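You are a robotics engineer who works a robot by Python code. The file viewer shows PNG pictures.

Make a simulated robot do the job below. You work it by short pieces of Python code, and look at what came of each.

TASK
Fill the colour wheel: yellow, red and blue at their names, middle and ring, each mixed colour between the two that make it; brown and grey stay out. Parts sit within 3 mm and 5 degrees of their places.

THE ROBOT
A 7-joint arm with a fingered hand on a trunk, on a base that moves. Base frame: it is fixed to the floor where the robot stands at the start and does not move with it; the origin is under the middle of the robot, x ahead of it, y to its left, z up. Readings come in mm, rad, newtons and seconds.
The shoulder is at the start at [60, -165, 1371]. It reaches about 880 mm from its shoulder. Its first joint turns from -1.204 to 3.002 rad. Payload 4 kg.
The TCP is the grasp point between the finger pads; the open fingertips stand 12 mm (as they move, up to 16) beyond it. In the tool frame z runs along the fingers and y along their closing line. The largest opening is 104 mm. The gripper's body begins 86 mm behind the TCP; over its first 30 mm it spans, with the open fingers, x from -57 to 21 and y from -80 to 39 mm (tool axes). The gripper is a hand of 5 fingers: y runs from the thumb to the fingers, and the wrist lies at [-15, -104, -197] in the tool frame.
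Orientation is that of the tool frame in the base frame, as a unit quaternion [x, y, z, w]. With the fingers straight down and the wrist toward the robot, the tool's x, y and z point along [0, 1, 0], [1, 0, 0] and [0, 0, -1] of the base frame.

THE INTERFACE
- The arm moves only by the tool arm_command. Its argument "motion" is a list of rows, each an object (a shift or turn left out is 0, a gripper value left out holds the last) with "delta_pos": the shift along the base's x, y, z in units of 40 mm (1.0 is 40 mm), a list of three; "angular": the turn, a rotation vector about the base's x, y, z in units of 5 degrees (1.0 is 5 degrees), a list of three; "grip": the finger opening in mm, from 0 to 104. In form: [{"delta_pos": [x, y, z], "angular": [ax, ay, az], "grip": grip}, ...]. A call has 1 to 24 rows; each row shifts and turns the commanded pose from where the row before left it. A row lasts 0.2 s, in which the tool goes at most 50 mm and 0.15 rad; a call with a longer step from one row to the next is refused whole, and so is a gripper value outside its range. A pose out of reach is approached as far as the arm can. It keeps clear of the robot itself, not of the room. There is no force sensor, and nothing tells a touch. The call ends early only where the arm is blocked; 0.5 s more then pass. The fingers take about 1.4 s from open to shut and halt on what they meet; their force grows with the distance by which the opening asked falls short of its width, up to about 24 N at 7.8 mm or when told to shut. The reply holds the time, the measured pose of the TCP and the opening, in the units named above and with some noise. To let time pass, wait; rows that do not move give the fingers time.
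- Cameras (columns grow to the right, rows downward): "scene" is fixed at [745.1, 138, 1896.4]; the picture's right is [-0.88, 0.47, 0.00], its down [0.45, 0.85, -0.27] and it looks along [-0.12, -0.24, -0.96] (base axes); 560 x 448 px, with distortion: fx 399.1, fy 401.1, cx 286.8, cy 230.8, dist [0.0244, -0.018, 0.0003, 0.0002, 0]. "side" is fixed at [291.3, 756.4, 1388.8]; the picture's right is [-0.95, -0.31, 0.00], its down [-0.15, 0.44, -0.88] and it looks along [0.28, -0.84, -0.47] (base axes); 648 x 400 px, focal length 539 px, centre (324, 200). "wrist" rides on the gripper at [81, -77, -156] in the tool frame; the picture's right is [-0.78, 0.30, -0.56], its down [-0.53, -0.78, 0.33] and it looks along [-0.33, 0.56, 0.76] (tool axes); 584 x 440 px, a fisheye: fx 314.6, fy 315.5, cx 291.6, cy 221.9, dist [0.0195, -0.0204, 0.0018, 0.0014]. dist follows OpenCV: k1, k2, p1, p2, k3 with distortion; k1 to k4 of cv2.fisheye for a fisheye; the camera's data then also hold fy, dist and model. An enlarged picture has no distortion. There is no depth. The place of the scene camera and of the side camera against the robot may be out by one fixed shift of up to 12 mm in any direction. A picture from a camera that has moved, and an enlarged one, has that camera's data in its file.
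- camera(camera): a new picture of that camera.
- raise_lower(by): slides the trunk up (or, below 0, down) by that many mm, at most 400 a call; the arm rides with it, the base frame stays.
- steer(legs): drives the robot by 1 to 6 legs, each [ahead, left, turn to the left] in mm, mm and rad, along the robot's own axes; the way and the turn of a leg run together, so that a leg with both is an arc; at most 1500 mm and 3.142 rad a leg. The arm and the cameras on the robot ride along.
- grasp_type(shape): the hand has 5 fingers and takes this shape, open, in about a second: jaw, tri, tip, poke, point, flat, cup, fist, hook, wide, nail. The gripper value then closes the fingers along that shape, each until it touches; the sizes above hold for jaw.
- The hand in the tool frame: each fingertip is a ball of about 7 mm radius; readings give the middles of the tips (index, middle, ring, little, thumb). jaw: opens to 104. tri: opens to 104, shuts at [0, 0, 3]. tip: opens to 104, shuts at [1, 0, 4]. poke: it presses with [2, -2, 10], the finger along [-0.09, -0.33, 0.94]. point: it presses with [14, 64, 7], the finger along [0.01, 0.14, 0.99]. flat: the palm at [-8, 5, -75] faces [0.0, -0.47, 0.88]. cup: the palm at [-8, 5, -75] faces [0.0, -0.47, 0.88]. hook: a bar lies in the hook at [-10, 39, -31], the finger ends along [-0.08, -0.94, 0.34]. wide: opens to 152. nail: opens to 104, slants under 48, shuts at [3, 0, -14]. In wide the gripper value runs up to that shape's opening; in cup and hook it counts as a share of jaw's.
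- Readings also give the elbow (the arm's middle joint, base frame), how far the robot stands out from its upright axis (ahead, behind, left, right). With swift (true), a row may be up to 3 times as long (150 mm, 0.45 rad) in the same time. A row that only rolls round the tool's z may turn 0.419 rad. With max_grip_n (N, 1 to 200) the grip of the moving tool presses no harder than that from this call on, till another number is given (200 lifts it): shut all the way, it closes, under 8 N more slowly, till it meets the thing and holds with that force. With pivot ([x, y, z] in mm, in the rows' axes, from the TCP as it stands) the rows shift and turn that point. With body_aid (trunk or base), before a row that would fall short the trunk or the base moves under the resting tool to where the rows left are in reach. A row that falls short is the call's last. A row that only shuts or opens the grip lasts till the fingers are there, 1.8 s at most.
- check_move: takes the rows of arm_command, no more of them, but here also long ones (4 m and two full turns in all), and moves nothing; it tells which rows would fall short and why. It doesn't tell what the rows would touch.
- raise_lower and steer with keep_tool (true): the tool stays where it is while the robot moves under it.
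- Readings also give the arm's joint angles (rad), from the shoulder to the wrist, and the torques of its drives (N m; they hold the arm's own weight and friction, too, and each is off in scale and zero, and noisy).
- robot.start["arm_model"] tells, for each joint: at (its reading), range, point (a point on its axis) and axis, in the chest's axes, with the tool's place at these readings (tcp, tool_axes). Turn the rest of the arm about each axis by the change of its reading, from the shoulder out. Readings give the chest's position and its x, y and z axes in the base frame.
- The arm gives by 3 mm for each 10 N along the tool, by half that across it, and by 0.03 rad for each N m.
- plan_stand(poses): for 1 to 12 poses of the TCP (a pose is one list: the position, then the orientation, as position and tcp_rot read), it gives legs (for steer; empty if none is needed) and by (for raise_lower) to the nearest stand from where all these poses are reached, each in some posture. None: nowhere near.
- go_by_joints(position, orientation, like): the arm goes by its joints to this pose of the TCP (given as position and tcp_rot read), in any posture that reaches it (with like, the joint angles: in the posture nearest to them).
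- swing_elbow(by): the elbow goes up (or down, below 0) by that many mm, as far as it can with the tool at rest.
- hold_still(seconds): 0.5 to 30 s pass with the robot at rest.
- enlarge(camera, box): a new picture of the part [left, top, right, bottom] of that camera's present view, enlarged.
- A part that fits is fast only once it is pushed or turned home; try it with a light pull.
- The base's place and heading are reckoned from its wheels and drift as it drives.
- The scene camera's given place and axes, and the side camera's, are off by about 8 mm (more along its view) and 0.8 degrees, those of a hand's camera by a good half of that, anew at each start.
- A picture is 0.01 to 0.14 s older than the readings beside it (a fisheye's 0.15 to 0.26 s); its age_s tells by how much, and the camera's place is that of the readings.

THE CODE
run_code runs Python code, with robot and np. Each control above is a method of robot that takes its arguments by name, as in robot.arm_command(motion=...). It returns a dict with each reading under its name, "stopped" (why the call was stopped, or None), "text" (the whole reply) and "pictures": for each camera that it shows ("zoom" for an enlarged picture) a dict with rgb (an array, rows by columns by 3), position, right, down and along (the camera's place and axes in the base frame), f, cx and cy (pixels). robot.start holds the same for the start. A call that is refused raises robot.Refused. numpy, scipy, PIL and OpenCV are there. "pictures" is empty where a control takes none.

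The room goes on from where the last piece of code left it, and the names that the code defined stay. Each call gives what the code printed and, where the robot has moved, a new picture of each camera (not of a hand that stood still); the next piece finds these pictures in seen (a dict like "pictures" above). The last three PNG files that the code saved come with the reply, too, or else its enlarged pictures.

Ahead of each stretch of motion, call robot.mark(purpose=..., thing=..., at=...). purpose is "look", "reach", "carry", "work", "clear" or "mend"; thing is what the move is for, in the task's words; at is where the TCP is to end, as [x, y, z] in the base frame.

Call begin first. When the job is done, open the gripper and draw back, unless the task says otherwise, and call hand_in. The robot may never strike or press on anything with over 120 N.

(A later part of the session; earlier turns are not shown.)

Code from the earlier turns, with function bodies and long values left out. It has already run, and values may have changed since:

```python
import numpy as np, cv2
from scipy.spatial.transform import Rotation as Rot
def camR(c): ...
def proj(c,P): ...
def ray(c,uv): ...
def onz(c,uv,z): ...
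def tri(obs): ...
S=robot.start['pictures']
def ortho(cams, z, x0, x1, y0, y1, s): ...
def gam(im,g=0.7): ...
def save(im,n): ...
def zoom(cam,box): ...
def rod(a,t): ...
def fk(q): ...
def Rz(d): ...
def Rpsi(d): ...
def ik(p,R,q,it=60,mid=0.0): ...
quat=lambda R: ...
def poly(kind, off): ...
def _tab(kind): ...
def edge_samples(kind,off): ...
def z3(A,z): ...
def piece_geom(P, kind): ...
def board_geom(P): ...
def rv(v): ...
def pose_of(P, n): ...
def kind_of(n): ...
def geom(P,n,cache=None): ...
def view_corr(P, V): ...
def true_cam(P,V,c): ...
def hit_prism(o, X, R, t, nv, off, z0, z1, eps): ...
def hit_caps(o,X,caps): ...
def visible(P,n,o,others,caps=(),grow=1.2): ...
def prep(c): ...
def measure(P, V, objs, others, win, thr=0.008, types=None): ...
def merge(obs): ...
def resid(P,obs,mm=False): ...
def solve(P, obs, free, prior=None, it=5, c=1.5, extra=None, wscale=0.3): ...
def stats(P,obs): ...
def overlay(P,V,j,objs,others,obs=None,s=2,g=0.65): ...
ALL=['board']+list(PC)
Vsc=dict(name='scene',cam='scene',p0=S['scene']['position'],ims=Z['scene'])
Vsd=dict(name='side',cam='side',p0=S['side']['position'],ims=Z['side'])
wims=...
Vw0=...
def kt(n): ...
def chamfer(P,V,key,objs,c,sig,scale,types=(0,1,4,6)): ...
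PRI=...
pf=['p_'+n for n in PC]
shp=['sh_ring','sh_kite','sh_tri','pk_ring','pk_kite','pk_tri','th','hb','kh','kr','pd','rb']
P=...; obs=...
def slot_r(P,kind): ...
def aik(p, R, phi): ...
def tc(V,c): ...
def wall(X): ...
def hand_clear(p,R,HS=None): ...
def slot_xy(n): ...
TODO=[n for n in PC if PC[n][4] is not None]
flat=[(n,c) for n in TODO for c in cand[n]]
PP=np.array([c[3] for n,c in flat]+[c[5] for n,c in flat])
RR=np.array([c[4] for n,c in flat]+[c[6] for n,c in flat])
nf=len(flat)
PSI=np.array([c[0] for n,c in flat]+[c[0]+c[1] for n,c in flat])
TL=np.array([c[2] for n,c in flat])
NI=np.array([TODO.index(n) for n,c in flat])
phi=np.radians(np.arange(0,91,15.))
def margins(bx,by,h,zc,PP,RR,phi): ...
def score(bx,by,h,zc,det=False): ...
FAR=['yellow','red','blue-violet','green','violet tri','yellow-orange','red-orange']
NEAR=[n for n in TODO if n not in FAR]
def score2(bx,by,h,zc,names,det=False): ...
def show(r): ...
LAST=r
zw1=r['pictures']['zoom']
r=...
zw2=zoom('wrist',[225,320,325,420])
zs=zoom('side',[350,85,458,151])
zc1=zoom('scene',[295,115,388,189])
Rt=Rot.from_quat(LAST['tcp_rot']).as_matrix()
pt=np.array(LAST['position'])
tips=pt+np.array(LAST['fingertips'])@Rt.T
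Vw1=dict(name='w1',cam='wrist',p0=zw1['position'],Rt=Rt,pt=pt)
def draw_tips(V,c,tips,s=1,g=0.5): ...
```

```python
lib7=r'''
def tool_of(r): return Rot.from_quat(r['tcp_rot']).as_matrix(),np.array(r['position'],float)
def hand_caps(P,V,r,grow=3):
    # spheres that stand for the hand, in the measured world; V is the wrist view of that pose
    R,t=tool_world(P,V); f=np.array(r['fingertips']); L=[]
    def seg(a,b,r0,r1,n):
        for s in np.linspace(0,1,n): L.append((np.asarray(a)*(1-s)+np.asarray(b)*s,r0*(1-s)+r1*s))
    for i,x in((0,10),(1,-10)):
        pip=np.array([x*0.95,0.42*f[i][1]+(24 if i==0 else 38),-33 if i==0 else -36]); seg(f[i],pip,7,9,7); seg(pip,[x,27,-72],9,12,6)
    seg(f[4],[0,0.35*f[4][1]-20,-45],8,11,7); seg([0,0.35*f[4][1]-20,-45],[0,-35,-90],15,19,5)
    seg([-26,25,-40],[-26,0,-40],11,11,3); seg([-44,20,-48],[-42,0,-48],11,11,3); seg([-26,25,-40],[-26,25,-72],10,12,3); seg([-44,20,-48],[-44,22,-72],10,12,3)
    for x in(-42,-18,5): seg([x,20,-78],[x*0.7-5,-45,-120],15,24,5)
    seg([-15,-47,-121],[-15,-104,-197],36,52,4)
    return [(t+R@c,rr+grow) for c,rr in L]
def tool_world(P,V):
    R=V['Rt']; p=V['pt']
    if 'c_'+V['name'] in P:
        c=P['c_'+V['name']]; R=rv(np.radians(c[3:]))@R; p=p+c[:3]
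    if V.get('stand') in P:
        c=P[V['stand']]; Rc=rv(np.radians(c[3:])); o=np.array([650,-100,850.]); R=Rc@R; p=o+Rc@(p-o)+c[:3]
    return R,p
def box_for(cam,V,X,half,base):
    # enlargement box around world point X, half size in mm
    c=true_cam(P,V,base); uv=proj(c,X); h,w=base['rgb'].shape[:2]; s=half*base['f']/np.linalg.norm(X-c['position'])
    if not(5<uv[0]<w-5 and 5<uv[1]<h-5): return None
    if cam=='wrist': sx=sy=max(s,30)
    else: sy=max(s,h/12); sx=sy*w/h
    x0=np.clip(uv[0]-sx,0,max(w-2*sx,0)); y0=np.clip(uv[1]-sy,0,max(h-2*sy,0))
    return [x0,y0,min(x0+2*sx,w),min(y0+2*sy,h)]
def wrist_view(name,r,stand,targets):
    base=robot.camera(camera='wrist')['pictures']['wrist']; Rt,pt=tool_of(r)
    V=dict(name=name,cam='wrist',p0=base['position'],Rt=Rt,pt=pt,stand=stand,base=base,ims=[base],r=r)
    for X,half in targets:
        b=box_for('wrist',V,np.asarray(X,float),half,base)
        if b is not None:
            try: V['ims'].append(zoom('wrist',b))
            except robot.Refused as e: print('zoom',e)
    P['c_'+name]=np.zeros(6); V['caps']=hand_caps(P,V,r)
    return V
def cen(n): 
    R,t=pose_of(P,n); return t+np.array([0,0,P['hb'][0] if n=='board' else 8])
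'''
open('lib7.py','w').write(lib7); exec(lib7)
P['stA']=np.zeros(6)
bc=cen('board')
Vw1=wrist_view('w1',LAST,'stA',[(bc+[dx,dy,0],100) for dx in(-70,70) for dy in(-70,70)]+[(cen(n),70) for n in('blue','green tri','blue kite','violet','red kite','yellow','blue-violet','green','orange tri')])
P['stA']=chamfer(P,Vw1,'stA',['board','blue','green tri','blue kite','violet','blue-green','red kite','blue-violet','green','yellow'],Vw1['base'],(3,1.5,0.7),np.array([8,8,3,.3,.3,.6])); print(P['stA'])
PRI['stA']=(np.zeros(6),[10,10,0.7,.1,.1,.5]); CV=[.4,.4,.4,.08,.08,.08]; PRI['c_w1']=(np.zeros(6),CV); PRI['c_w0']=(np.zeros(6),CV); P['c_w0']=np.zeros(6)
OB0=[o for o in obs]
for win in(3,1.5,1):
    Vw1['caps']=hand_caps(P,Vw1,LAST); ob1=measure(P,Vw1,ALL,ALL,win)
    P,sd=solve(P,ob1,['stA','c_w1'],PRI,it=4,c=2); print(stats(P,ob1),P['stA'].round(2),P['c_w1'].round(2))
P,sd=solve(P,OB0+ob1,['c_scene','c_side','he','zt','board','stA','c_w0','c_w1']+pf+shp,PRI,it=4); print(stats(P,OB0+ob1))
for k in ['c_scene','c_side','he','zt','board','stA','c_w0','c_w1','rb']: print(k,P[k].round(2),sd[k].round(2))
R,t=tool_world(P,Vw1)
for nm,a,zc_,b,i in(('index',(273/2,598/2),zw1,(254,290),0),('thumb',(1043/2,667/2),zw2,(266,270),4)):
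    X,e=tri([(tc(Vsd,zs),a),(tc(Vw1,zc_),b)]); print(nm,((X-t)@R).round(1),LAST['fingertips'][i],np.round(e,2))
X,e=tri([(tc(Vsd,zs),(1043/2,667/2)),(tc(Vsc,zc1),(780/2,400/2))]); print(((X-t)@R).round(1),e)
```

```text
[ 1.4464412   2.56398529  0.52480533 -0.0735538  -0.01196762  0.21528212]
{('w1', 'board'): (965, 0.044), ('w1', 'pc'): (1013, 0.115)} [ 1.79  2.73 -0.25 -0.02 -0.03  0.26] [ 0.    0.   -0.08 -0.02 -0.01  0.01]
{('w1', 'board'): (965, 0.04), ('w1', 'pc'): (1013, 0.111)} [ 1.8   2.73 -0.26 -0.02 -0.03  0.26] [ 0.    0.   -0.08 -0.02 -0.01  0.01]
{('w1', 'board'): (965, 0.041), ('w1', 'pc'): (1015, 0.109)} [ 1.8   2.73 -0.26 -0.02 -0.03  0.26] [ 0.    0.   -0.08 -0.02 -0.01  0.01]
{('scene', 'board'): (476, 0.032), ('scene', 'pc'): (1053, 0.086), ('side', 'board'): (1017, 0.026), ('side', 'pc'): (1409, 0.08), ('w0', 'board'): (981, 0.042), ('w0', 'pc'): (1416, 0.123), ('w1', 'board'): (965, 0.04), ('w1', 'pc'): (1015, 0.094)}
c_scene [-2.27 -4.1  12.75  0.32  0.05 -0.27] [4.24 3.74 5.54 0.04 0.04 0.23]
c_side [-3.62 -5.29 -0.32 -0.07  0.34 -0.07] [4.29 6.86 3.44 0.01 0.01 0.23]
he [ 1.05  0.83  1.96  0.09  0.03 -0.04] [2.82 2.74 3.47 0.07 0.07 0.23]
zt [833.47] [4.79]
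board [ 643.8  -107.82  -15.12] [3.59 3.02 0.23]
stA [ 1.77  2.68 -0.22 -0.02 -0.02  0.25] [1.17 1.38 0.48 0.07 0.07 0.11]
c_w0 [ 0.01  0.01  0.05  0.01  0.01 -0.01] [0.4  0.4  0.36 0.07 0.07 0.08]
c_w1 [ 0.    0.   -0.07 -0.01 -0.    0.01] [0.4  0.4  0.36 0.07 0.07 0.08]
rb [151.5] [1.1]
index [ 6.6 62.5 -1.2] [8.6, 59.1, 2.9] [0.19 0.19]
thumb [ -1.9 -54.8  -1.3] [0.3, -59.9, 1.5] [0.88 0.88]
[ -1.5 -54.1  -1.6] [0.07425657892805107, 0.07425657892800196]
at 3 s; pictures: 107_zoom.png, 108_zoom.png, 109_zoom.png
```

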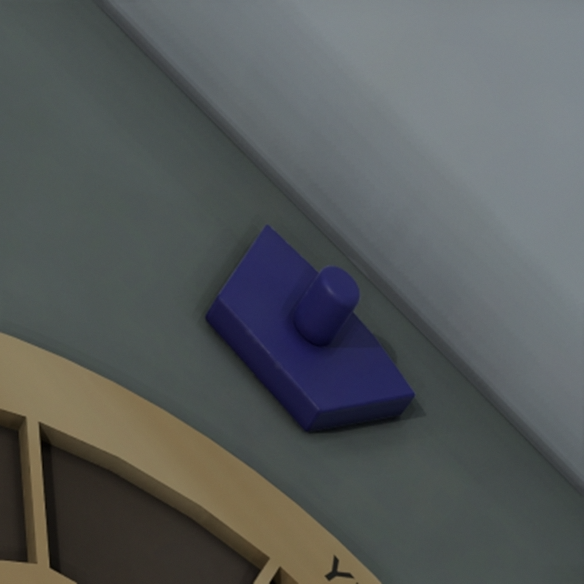

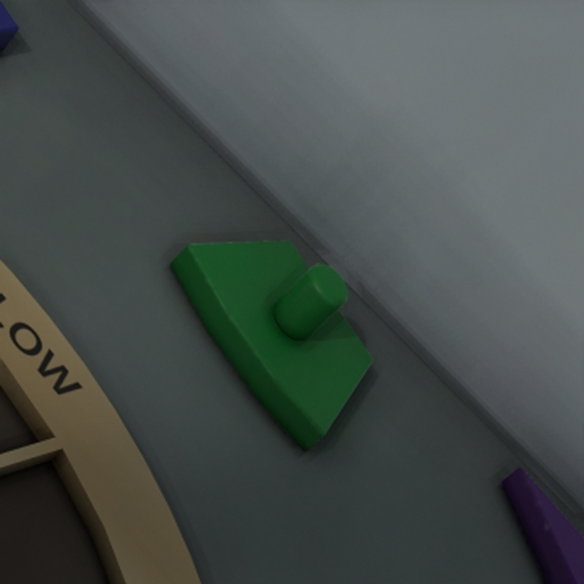

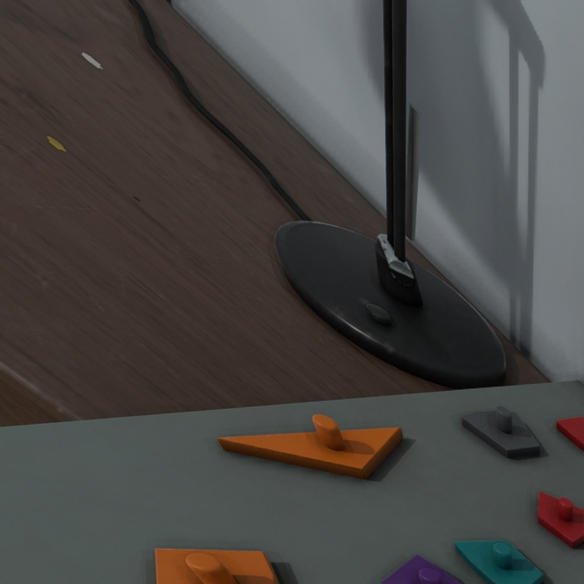

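```python
PRI['he']=(np.array([3.05,-3.5,5.5,0,0,0]),[.7,.8,.8,.35,.35,.35])
WV=[Vw0,Vw1]; OBW=list(ob1)
def full_ba(extra_free=(),it=4,shape=True):
    global P
    fr=['c_scene','c_side','he','zt','board']+[k for k in P if k.startswith('st')]+['c_'+V['name'] for V in WV]+pf+(shp if shape else [])+list(extra_free)
    P,sd=solve(P,OB0+OBW,fr,PRI,it=it)
    for k in ['he','zt','board','rb']+[k for k in P if k.startswith('st')]: print(k,P[k].round(2),sd[k].round(2))
    return sd
full_ba()
lib8=r'''
from scipy.interpolate import CubicSpline
STAND='stA'
def w2r(p,R=None):
    # measured world -> the frame that the readings use at this stand
    c=P[STAND]; Rc=rv(np.radians(c[3:])); o=np.array([650,-100,850.]); q=o+Rc.T@(np.asarray(p,float)-c[:3]-o)
    return q if R is None else (q,Rc.T@R)
def r2w(p,R):
    c=P[STAND]; Rc=rv(np.radians(c[3:])); o=np.array([650,-100,850.]); return o+Rc@(p-o)+c[:3],Rc@R
def yaw_of(R): return np.degrees(np.arctan2(R[1,1],R[0,1]))
def rows_from(poses,p0,R0,grips=None):
    rows=[]
    for i,(p,R) in enumerate(poses):
        row={'delta_pos':((p-p0)/40).tolist(),'angular':(np.degrees(Rot.from_matrix(R@R0.T).as_rotvec())/5).tolist()}
        if grips is not None and grips[i] is not None: row['grip']=float(grips[i])
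        rows.append(row); p0,R0=p,R
    return rows
def ease(n,a=0.25):
    t=(np.arange(n*20)+0.5)/(n*20); v=np.minimum(1,np.minimum(t,1-t)/a)+0.12; s=np.cumsum(v); return (s/s[-1])[19::20]
def sstep(x): x=np.clip(x,0,1); return x*x*(3-2*x)
def path(p0,R0,p1,R1,dyaw=None,ztop=None,via=None,vmax=42,wmax=0.14,nmin=2,up=0.0,down=0.0,rot=(0,1)):
    # a flowing path: rises to ztop, crosses, comes down; turns by dyaw about the vertical on the way
    if dyaw is None: dyaw=(yaw_of(R1)-yaw_of(R0)+180)%360-180
    rest=Rot.from_matrix(R0.T@Rz(-dyaw)@R1).as_rotvec()
    u=np.linspace(0,1,401); h=sstep((u-up)/(1-up-down)) if (up or down) else u
    if via is None: xy=p0[:2]+h[:,None]*(p1-p0)[:2]
    else: c=2*np.asarray(via[:2],float)-(p0+p1)[:2]/2; xy=(1-h[:,None])**2*p0[:2]+2*(h*(1-h))[:,None]*c+h[:,None]**2*p1[:2]
    if ztop is None: z=p0[2]+u*(p1[2]-p0[2])
    else:
        f=lambda x: np.sin(np.clip(x,0,1)*np.pi/2)
        z=np.where(u<0.5,p0[2]+(ztop-p0[2])*f(u/0.3),p1[2]+(ztop-p1[2])*f((1-u)/0.3))
    g=np.clip((h-rot[0])/(rot[1]-rot[0]),0,1)
    X=np.c_[xy,z]; ang=np.hypot(np.radians(dyaw),np.linalg.norm(rest))
    cost=np.r_[0,np.cumsum(np.maximum(np.linalg.norm(np.diff(X,axis=0),axis=1)/vmax,np.diff(g)*ang/wmax)+1e-9)]
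    n=max(nmin,int(np.ceil(cost[-1])))
    while True:
        s=ease(n,min(0.35,2.0/n))
        if np.diff(np.r_[0,s]).max()*cost[-1]<=1.03: break
        n+=1
    uu=np.interp(s*cost[-1],cost,u); out=[]
    for a in uu:
        gg=np.interp(a,u,g); out.append((np.array([np.interp(a,u,X[:,k]) for k in range(3)]),Rz(dyaw*gg)@R0@rv(rest*gg)))
    return out
LOG=[]
def run(poses,grips=None,check=True,**kw):
    # poses are in the readings' frame and continue from the commanded pose CMD
    global LAST,CMD
    rows=rows_from(poses,CMD[0],CMD[1],grips)
    if check:
        chk=rows
        if len(rows)>24:
            ii=np.unique(np.round(np.linspace(0,len(poses)-1,24)).astype(int)); chk=rows_from([poses[i] for i in ii],CMD[0],CMD[1])
        c=robot.check_move(motion=chk); w=c.get('would fall short')
        if w and not str(w).startswith('no'): raise RuntimeError(c['text'])
    k=int(np.ceil(len(rows)/24)); m=int(np.ceil(len(rows)/k))
    for a in range(0,len(rows),m):
        LAST=robot.arm_command(motion=rows[a:a+m],**kw); CMD=poses[min(a+m,len(rows))-1]; LOG.append((CMD,LAST))
        if LAST['stopped']:
            Rt,pt=tool_of(LAST); CMD=(pt,Rt); raise RuntimeError(LAST['text'])
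    return LAST
def brief(r=None):
    r=r or LAST; Rt,pt=tool_of(r)
    print('t',r['time'],'pos',pt,'err',(pt-CMD[0]).round(1),np.degrees(Rot.from_matrix(Rt@CMD[1].T).as_rotvec()).round(2),'yaw',round(yaw_of(Rt),1),'grip',r['gripper_width'],'q',np.round(r['joint angles'],2),'elbow',r['elbow'],'chest z',r['chest position'][2])
'''
open('lib8.py','w').write(lib8); exec(lib8)
Rt,pt=tool_of(LAST); CMD=(pt,Rt)
n='blue'; zt=P['zt'][0]
p1,R1=w2r(np.r_[P['p_'+n][:2],zt+22+26],Rpsi(0))
ps=path(CMD[0],CMD[1],p1,R1,vmax=35); print(len(ps),p1)
print(robot.check_move(motion=rows_from(ps,*CMD)))
```

```text
he [ 3.07 -3.39  5.53  0.09  0.03  0.05] [0.7  0.79 0.79 0.07 0.07 0.23]
zt [829.28] [2.55]
board [ 640.55 -106.2   -15.21] [2.8  1.91 0.22]
rb [151.78] [1.01]
stA [ 2.22  2.77 -0.21 -0.01 -0.02  0.25] [1.11 1.31 0.48 0.07 0.07 0.11]
7 [ 389.46832428 -177.29259251  877.56666316]
{'stopped': None, 'text': 'every row is in reach\nfingertips at the last pose, as now bent (base frame): [[448.0, -167.0, 876.0], [449.0, -184.0, 875.0], [382.0, -199.0, 932.0], [380.0, -212.0, 936.0], [330.0, -175.0, 877.0]]', 'every row is in reach': '', 'fingertips at the last pose, as now bent (base frame)': [[448.0, -167.0, 876.0], [449.0, -184.0, 875.0], [382.0, -199.0, 932.0], [380.0, -212.0, 936.0], [330.0, -175.0, 877.0]], 'pictures': {}}
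at 3 s; pictures: scene, wrist, side
```

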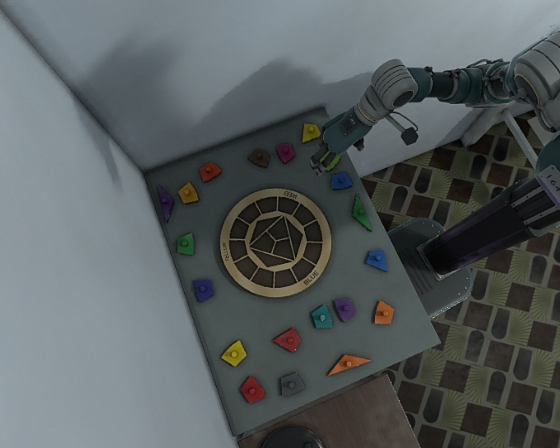

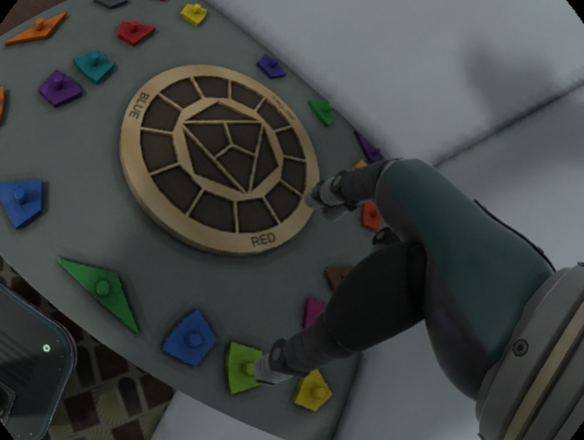

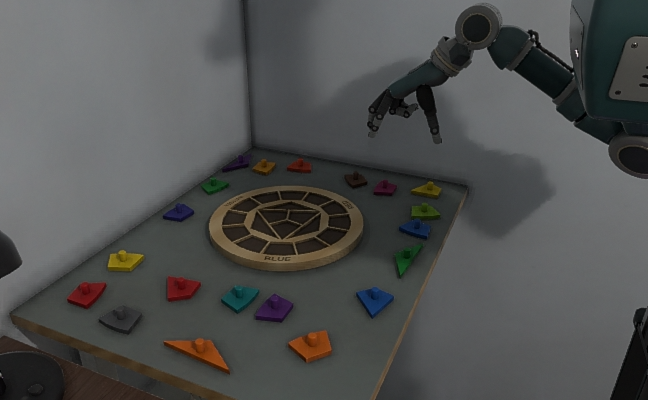

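```python
robot.mark(purpose='reach',thing='blue ring piece',at=[389,-177,851])
run(ps,[34]*len(ps)); brief(); print(LAST['fingertips'])
def look(name,targets,objs,others,wins=(3,1.5,1),prior=(1,1,1,.3,.3,.3)):
    global P
    V=wrist_view(name,LAST,STAND,targets); PRI['c_'+name]=(np.zeros(6),prior)
    for win in wins:
        V['caps']=hand_caps(P,V,LAST); ob=measure(P,V,objs,others,win)
        P,sd=solve(P,ob,['c_'+name],PRI,it=4,c=2)
    print(name,stats(P,ob),P['c_'+name].round(2),sd['c_'+name].round(2)); PRI['c_'+name]=(np.zeros(6),CV)
    return V,ob
bc=cen('board')
Vw2,ob2=look('w2',[(cen('blue'),55),(cen('green tri'),70),(cen('yellow-green'),50),(bc+[-60,-40,0],100),(bc+[-40,70,0],100),(cen('blue kite'),60)],ALL,ALL)
R,t=tool_world(P,Vw2); tips=t+np.array(LAST['fingertips'])@R.T
zs=zoom('side',box_for('side',Vsd,t-[0,0,0],40,S['side']))
save(draw_tips(Vsd,zs,tips,2),'a.png'); save(draw_tips(Vw2,Vw2['ims'][1],tips,2),'b.png'); save(overlay(P,Vw2,0,ALL,ALL,ob2),'c.png')
```

```text
t 4.8 pos [ 389.5 -174.6  878.7] err [0.  2.7 1.1] [ 0.15 -0.02  0.08] yaw -0.2 grip 33.5 q [-0.66  0.21  0.45  2.12  0.62 -0.94 -0.33] elbow [-19.3, -95.7, 1097.4] chest z 1371.5
[[8.0, 23.8, 3.9], [-9.2, 23.4, 2.9], [-25.2, -7.2, -55.1], [-35.6, -8.1, -62.0], [-0.2, -22.3, 3.1]]
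w2 {('w2', 'board'): (1021, 0.046), ('w2', 'pc'): (996, 0.183)} [-0.92  0.59 -0.81  0.01  0.17 -0.01] [0.05 0.06 0.09 0.02 0.01 0.01]
at 5 s; pictures: scene, wrist, side, a.png, b.png, c.png
```

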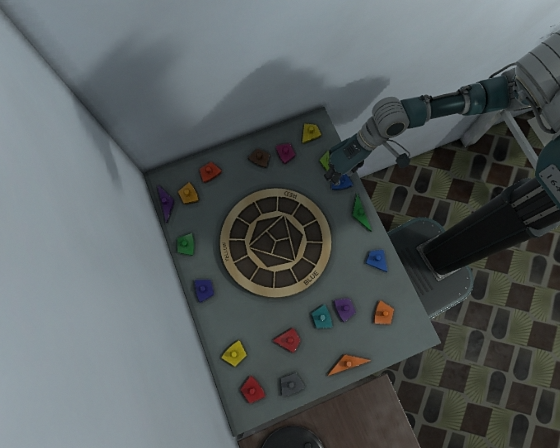

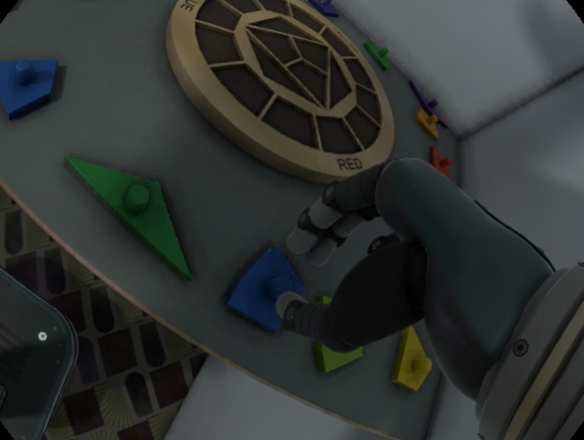

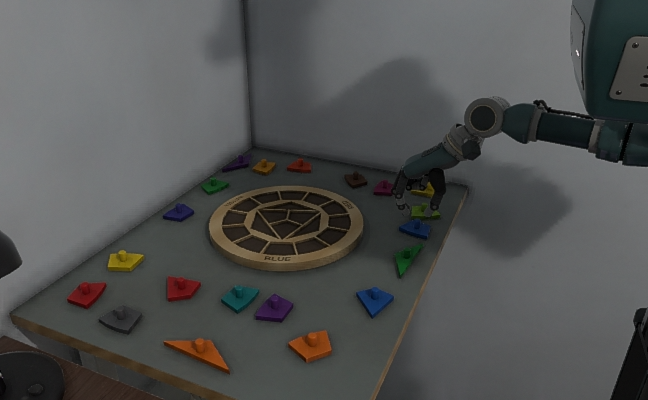

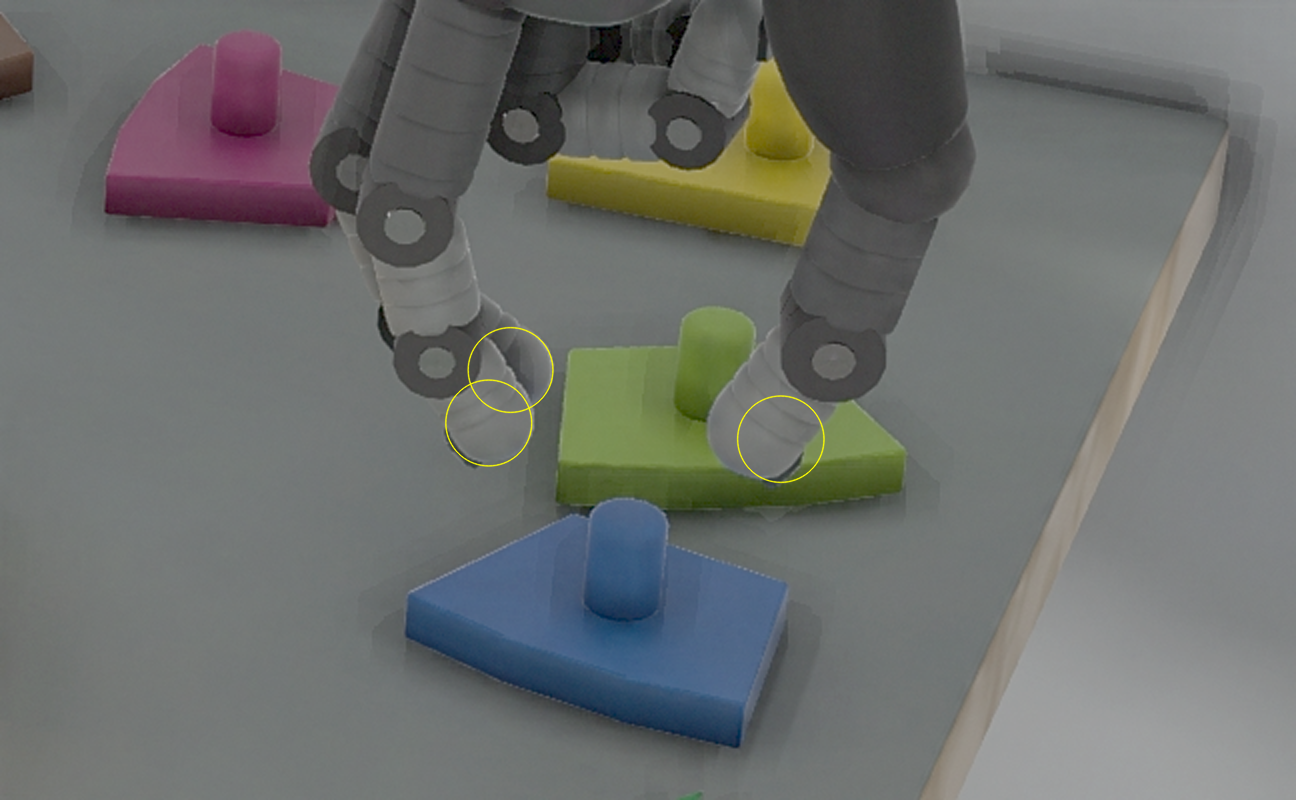

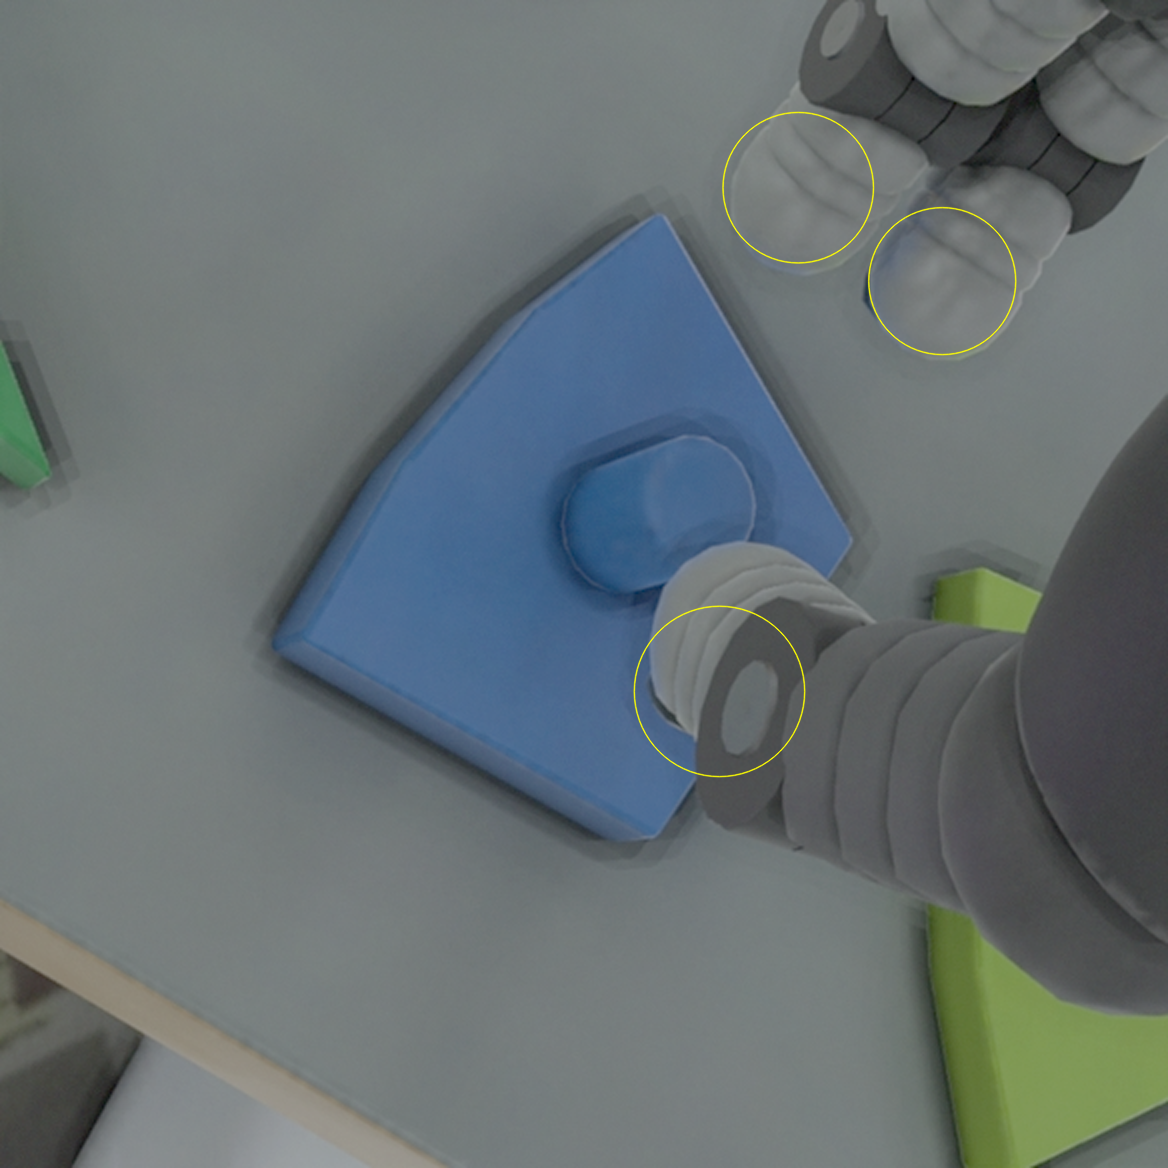

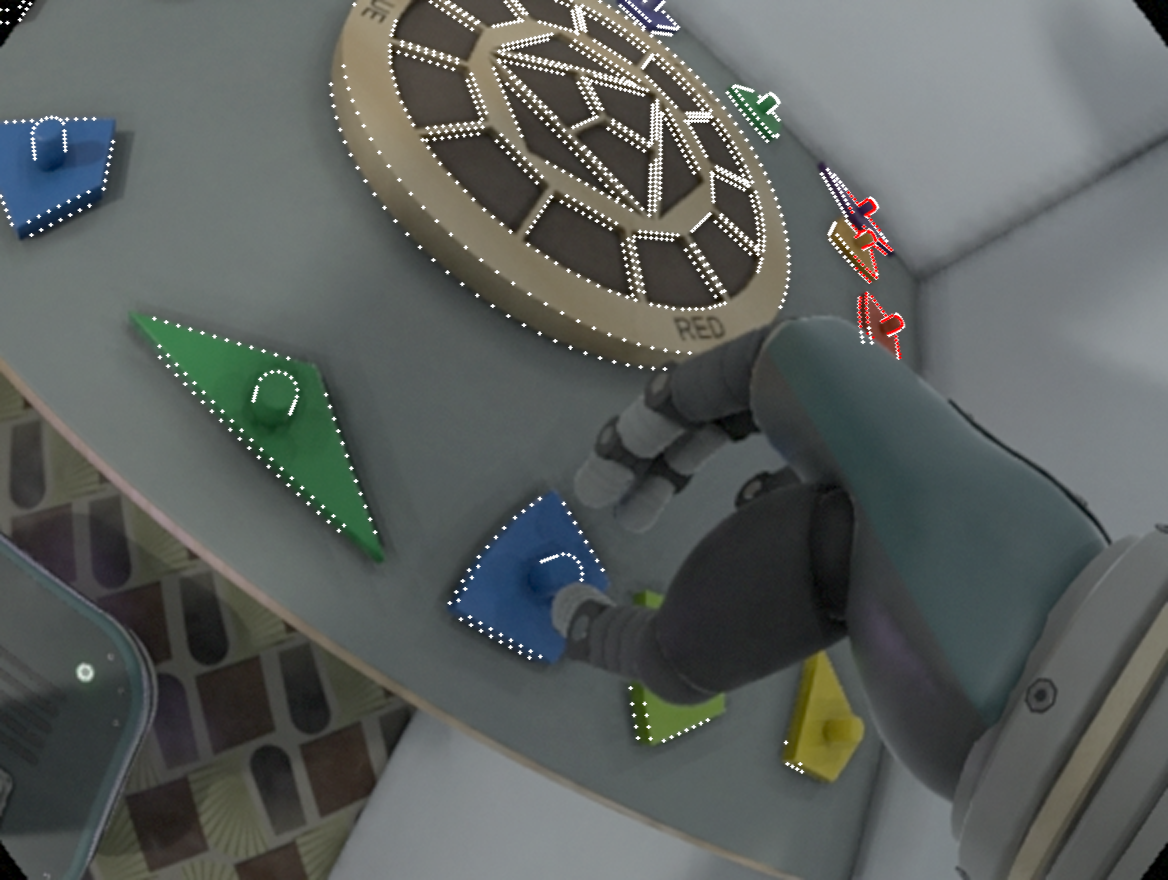

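```python
WV.append(Vw2); OBW+=ob2; full_ba(); print(P['c_w2'].round(2),P['c_w1'].round(2))
zt=P['zt'][0]
def in_tool(V,n,h=None):
    R,t=tool_world(P,V); Rp,tp=pose_of(P,n); h=P['th'][0]+10 if h is None else h
    return (tp+Rp[:,2]*h-t)@R
print('knob in tool',in_tool(Vw2,'blue').round(2))
GT=np.array([0,2.0,3.5])
R,t=tool_world(P,Vw2); d=R@(in_tool(Vw2,'blue')-GT); print(d)
p1=CMD[0]+d
ps=path(CMD[0],CMD[1],p1,CMD[1],vmax=12); print(len(ps))
run(ps); brief()
Vw3,ob3=look('w3',[(cen('blue'),55),(cen('green tri'),70),(bc+[-60,-40,0],100),(bc+[-40,70,0],100),(cen('blue kite'),60)],ALL,ALL)
print('knob in tool',in_tool(Vw3,'blue').round(2))
R,t=tool_world(P,Vw3); tips=t+np.array(LAST['fingertips'])@R.T
zs=zoom('side',box_for('side',Vsd,t-[0,0,0],40,S['side']))
save(draw_tips(Vsd,zs,tips,1),'a.png'); save(draw_tips(Vw3,Vw3['ims'][1],tips,1),'b.png')
```

```text
he [ 3.11 -3.35  5.5   0.1   0.02 -0.  ] [0.7  0.79 0.79 0.06 0.06 0.22]
zt [831.26] [1.4]
board [ 638.31 -106.55  -15.17] [1.59 1.75 0.22]
rb [150.96] [0.48]
stA [ 1.08  2.35 -0.34  0.01  0.04  0.23] [0.82 0.88 0.47 0.07 0.06 0.1 ]
[-0.27  0.24 -0.06  0.    0.09  0.  ] [ 0.27 -0.24 -0.05 -0.03 -0.07  0.01]
knob in tool [-2.8   0.61 29.45]
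[ -1.44002598  -2.72740079 -25.9528898 ]
4
t 6.0 pos [ 388.1 -178.5  852.6] err [0.1 1.5 1. ] [ 0.15 -0.02  0.08] yaw -0.2 grip 34.6 q [-0.65  0.21  0.43  2.03  0.63 -0.87 -0.37] elbow [-19.4, -96.5, 1095.3] chest z 1371.5
w3 {('w3', 'board'): (928, 0.044), ('w3', 'pc'): (911, 0.176)} [ 1.09  0.46  1.77  0.07  0.04 -0.07] [0.06 0.06 0.1  0.02 0.02 0.01]
knob in tool [0.94 0.6  5.19]
at 6 s; pictures: scene, wrist, side, a.png, b.png
```

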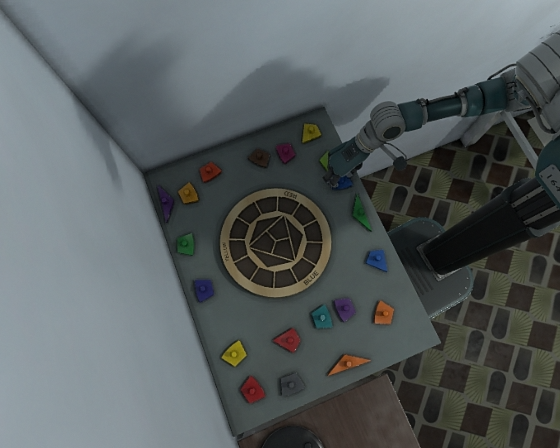

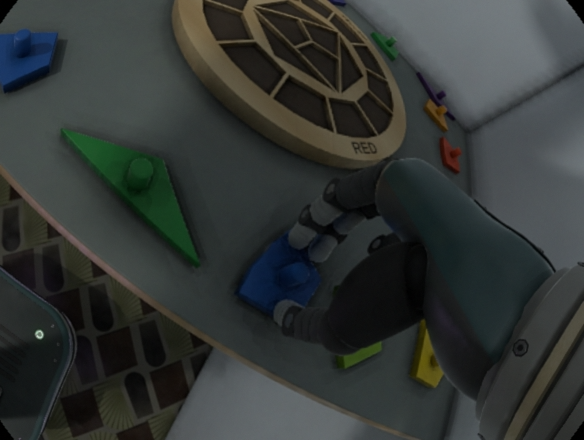

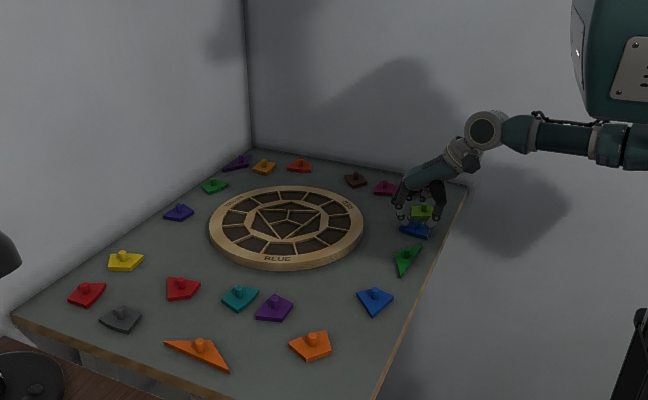

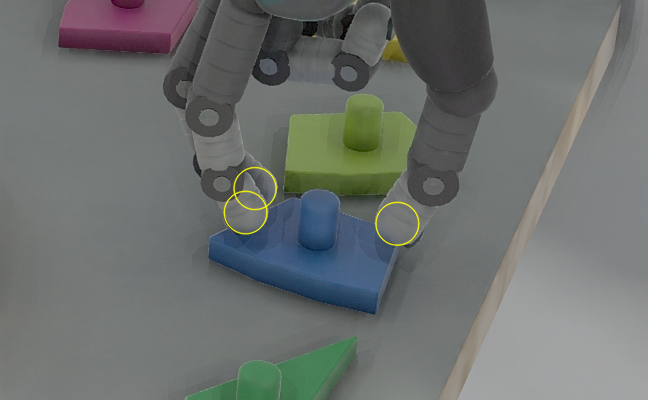

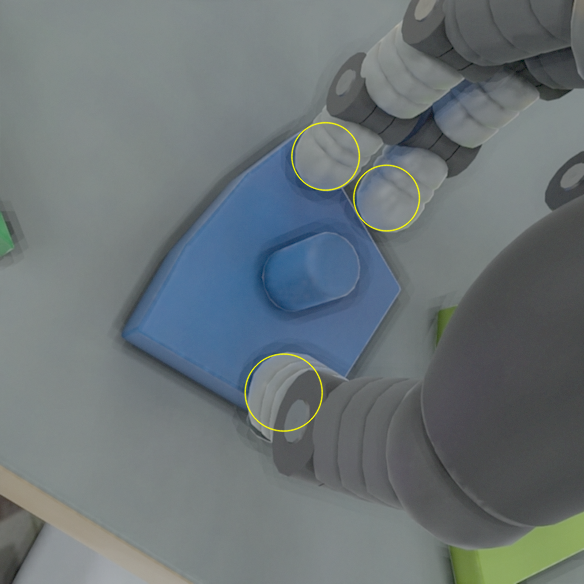

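```python
print([ (c['position'].tolist(),c['age_s']) for c in Vw3['ims']], seen['wrist']['position'])
print([ (c['position'].tolist(),c['age_s']) for c in Vw2['ims']])
Vw3b,ob3b=look('w3b',[(cen('blue'),55),(cen('green tri'),70),(bc+[-60,-40,0],100),(bc+[-40,70,0],100),(cen('blue kite'),60)],ALL,ALL)
print([ (c['position'].tolist(),c['age_s']) for c in Vw3b['ims']])
print('knob in tool',in_tool(Vw3b,'blue').round(2))
for j in range(len(Vw3['ims'])):
    oo=[o for o in ob3 if o['im']==j]
    if oo: print(j,stats(P,oo), np.abs(Vw3['ims'][j]['rgb'].astype(float)-Vw3b['ims'][j]['rgb']).mean())
```

```text
[([310.0, -97.7, 1009.2], 0.166), ([310.0, -97.7, 1009.2], 0.166), ([310.0, -97.7, 1009.2], 0.166), ([310.0, -97.7, 1009.2], 0.166), ([310.0, -97.7, 1009.2], 0.166), ([310.0, -97.7, 1009.2], 0.166)] [ 310.   -97.7 1009.2]
[([314.0, -93.7, 1035.5], 0.165), ([314.0, -93.7, 1035.5], 0.165), ([314.0, -93.7, 1035.5], 0.165), ([314.0, -93.7, 1035.5], 0.165), ([314.0, -93.7, 1035.5], 0.165), ([314.0, -93.7, 1035.5], 0.165), ([314.0, -93.7, 1035.5], 0.165)]
w3b {('w3b', 'board'): (923, 0.044), ('w3b', 'pc'): (912, 0.175)} [ 1.08  0.46  1.78  0.07  0.04 -0.07] [0.06 0.06 0.1  0.02 0.02 0.01]
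[([310.0, -97.7, 1009.2], 0.166), ([310.0, -97.7, 1009.2], 0.166), ([310.0, -97.7, 1009.2], 0.166), ([310.0, -97.7, 1009.2], 0.166), ([310.0, -97.7, 1009.2], 0.166), ([310.0, -97.7, 1009.2], 0.166)]
knob in tool [0.94 0.6  5.2 ]
0 {('w3', 'pc'): (40, 0.51)} 3.144122301784973
1 {('w3', 'pc'): (51, 0.082)} 2.96596551104022
2 {('w3', 'pc'): (76, 0.058)} 1.3017011869018578
3 {('w3', 'board'): (478, 0.058), ('w3', 'pc'): (226, 0.259)} 3.8930693688622005
4 {('w3', 'board'): (430, 0.034), ('w3', 'pc'): (59, 0.233)} 3.25554747607431
5 {('w3', 'board'): (20, 0.084), ('w3', 'pc'): (459, 0.156)} 2.2661351801463687
at 6 s; pictures: 136_zoom.png, 137_zoom.png, 138_zoom.png
```

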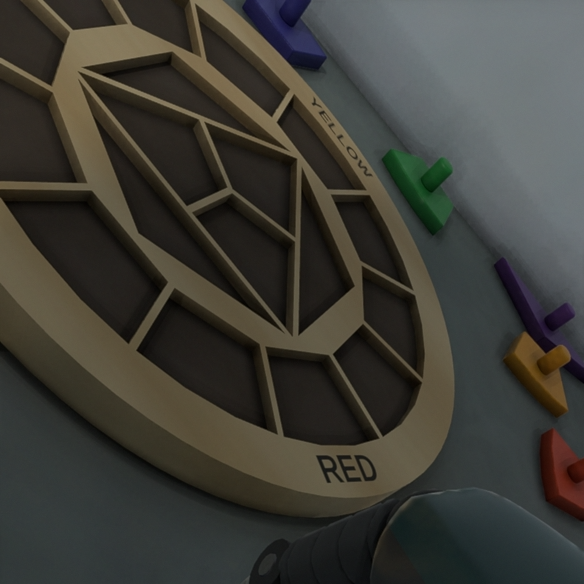

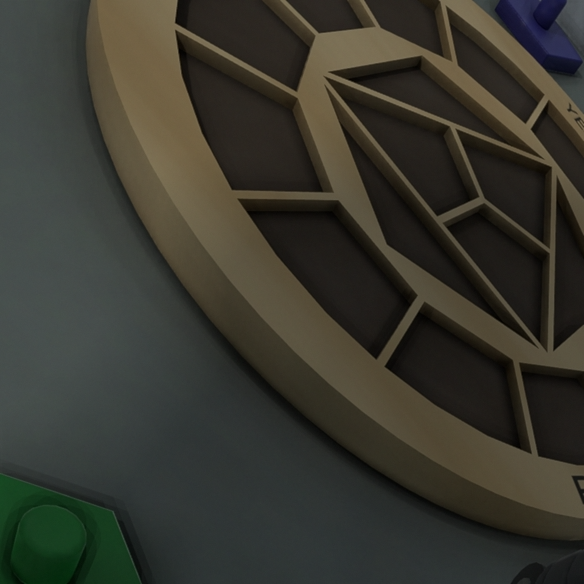

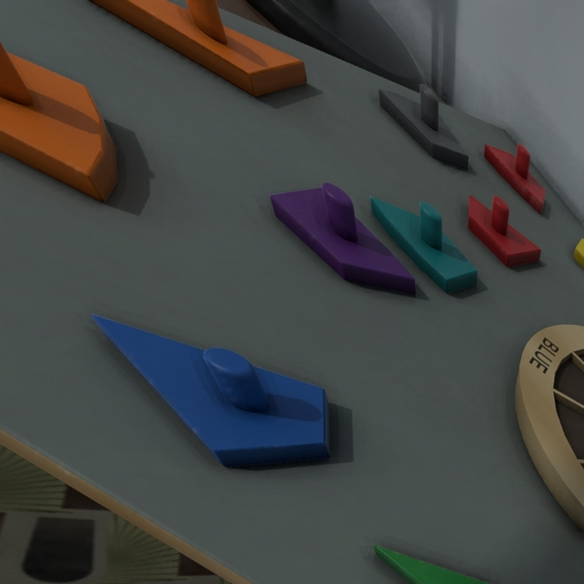

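```python
MP=np.array([81,-77,-156.]); 
MR=Rot.from_matrix([V['Rt'].T@camR(V['base'] if 'base' in V else S['wrist']).T for V in (Vw0,Vw1,Vw2,Vw3)]).mean().as_matrix(); print(MR.T.round(3))
def fix_view(V):
    b=V.get('base',S['wrist']); V['Rt']=Rot.from_matrix(camR(b).T@MR.T).as_matrix(); V['pt']=b['position']-V['Rt']@MP
def wrist_view(name,r,stand,targets):
    base=robot.camera(camera='wrist')['pictures']['wrist']
    V=dict(name=name,cam='wrist',p0=base['position'],stand=stand,base=base,ims=[base],r=r,cmd=CMD); fix_view(V)
    for X,half in targets:
        b=box_for('wrist',V,np.asarray(X,float),half,base)
        if b is not None:
            try: V['ims'].append(zoom('wrist',b))
            except robot.Refused as e: print('zoom',e)
    P['c_'+name]=np.zeros(6); V['caps']=hand_caps(P,V,r)
    return V
for V in WV+[Vw3]:
    a=V['pt'].copy(); fix_view(V); print(V['name'],(V['pt']-a).round(2))
LAST=robot.hold_still(seconds=0.5); brief()
Vw4,ob4=look('w4',[(cen('blue'),55),(cen('green tri'),70),(bc+[-60,-40,0],100),(bc+[-40,70,0],100),(cen('blue kite'),60)],ALL,ALL)
for V in (Vw2,Vw3,Vw4): print(V['name'],'knob in tool',in_tool(V,'blue').round(2),tool_world(P,V)[1].round(2),V['pt'].round(2))
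save(gam(Vw4['ims'][1]['rgb']),'a.png')
```

```text
[[-0.776  0.297 -0.557]
 [-0.536 -0.776  0.333]
 [-0.333  0.556  0.761]]
w0 [-0.8  -0.36 -0.77]
w1 [-0.49  1.33  0.34]
w2 [1.27 0.22 0.52]
w3 [-1.23 -0.13  0.5 ]
t 6.5 pos [ 388.  -178.5  852.8] err [-0.   1.5  1.2] [0.07 0.06 0.08] yaw -0.2 grip 34.6 q [-0.65  0.21  0.43  2.03  0.63 -0.87 -0.37] elbow [-19.4, -96.5, 1095.3] chest z 1371.5
w4 {('w4', 'board'): (929, 0.038), ('w4', 'pc'): (902, 0.177)} [ 1.13  0.08  0.21  0.09  0.04 -0.06] [0.07 0.06 0.1  0.02 0.02 0.01]
w2 knob in tool [-3.05 -0.66 29.97] [ 391.9  -172.86  878.98] [ 390.77 -174.38  879.22]
w3 knob in tool [1.08 1.82 5.69] [ 389.37 -176.9   854.69] [ 386.87 -178.63  853.1 ]
w4 knob in tool [1.46 1.78 4.28] [ 389.41 -177.28  853.28] [ 386.87 -178.63  853.25]
at 7 s; pictures: scene, wrist, side, a.png
```

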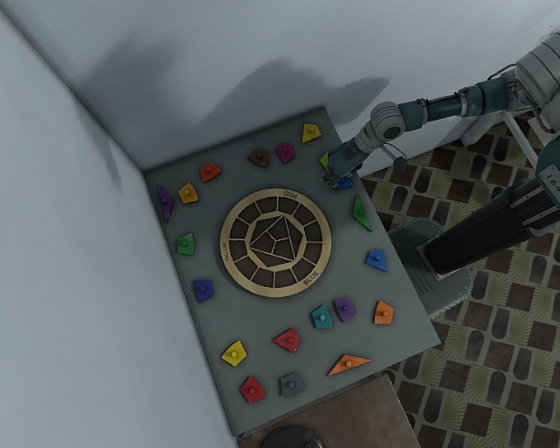

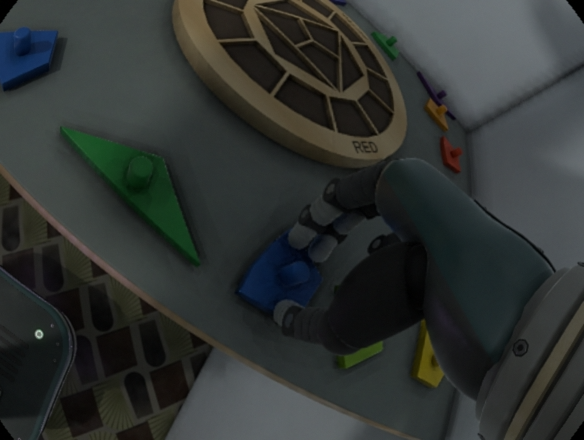

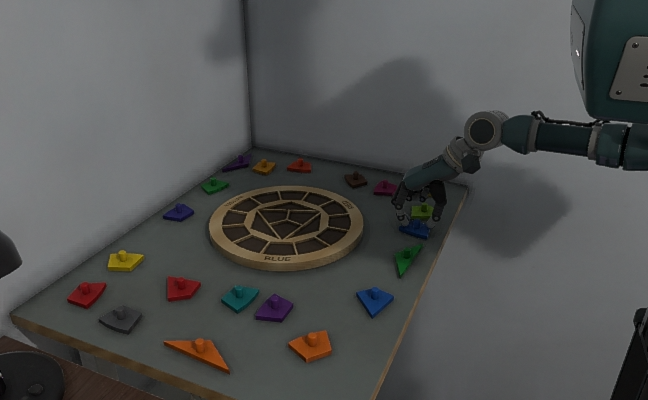

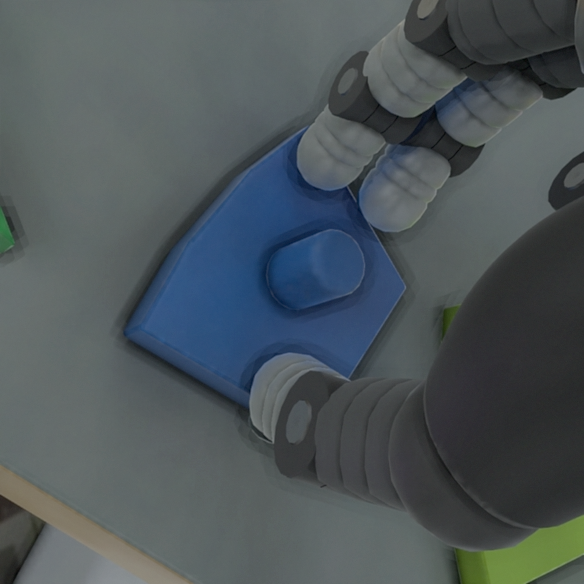

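```python
WV.remove(Vw2); OBW=[o for o in OBW if o['V'] is not Vw2]; WV.append(Vw4); OBW+=ob4
LAST=robot.arm_command(motion=[{'grip':0}],max_grip_n=12); brief(); print(LAST['fingertips'])
LAST=robot.hold_still(seconds=0.5); brief(); print(LAST['fingertips'])
others=[n for n in ALL if n!='blue']
Vw5,ob5=look('w5',[(cen('blue'),50),(cen('green tri'),70),(bc+[-60,-40,0],100),(bc+[-40,70,0],100)],others,ALL)
v=P['p_blue']; P['p_blue#h']=np.array([v[0],v[1],v[2],zt,0,0])
Vs2=dict(Vsd,ims=[zoom('side',box_for('side',Vsd,cen('blue'),40,S['side']))],caps=Vw5['caps'])
for win in(4,2.5,1.5,1):
    ob=measure(P,Vw5,['blue#h'],['blue#h'],win)+measure(P,Vs2,['blue#h'],['blue#h'],win)
    P,sd=solve(P,ob,['p_blue#h'],{},it=4,c=2)
print(v.round(2),P['p_blue#h'].round(2),sd['p_blue#h'].round(2),stats(P,ob),in_tool(Vw5,'blue#h').round(2))
save(overlay(P,Vw5,1,['blue#h'],['blue#h'],ob),'a.png'); save(overlay(P,Vs2,0,['blue#h'],['blue#h'],ob),'b.png')
```

```text
t 9.4 pos [ 387.4 -177.5  853.4] err [-0.6  2.5  1.8] [0.07 0.06 0.08] yaw -0.2 grip 3.7 q [-0.65  0.2   0.43  2.04  0.63 -0.87 -0.37] elbow [-16.3, -92.6, 1095.3] chest z 1371.5
[[10.5, 10.0, 3.2], [-8.7, 1.0, 2.2], [-24.9, -5.5, -64.9], [-36.7, -4.7, -69.5], [0.5, -9.7, 2.2]]
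t 9.9 pos [ 387.7 -177.7  853.3] err [-0.3  2.3  1.7] [0.07 0.06 0.08] yaw -0.2 grip 3.3 q [-0.65  0.2   0.43  2.04  0.63 -0.87 -0.37] elbow [-16.3, -92.6, 1095.3] chest z 1371.5
[[10.5, 10.0, 3.2], [-9.0, 0.8, 3.4], [-25.5, -5.4, -64.7], [-36.7, -4.7, -69.5], [0.5, -9.7, 2.2]]
w5 {('w5', 'board'): (899, 0.04), ('w5', 'pc'): (428, 0.206)} [ 2.04 -0.07  1.23  0.02 -0.01 -0.01] [0.09 0.08 0.12 0.02 0.02 0.02]
[ 391.18 -175.8    73.2 ] [ 391.44 -174.93   77.97  831.94   -1.72    0.89] [0.15 0.13 0.29 0.32 0.78 0.42] {('w5', 'pc'): (32, 0.033), ('side', 'pc'): (37, 0.059)} [1.85 2.42 3.74]
at 10 s; pictures: scene, wrist, side, a.png, b.png
```

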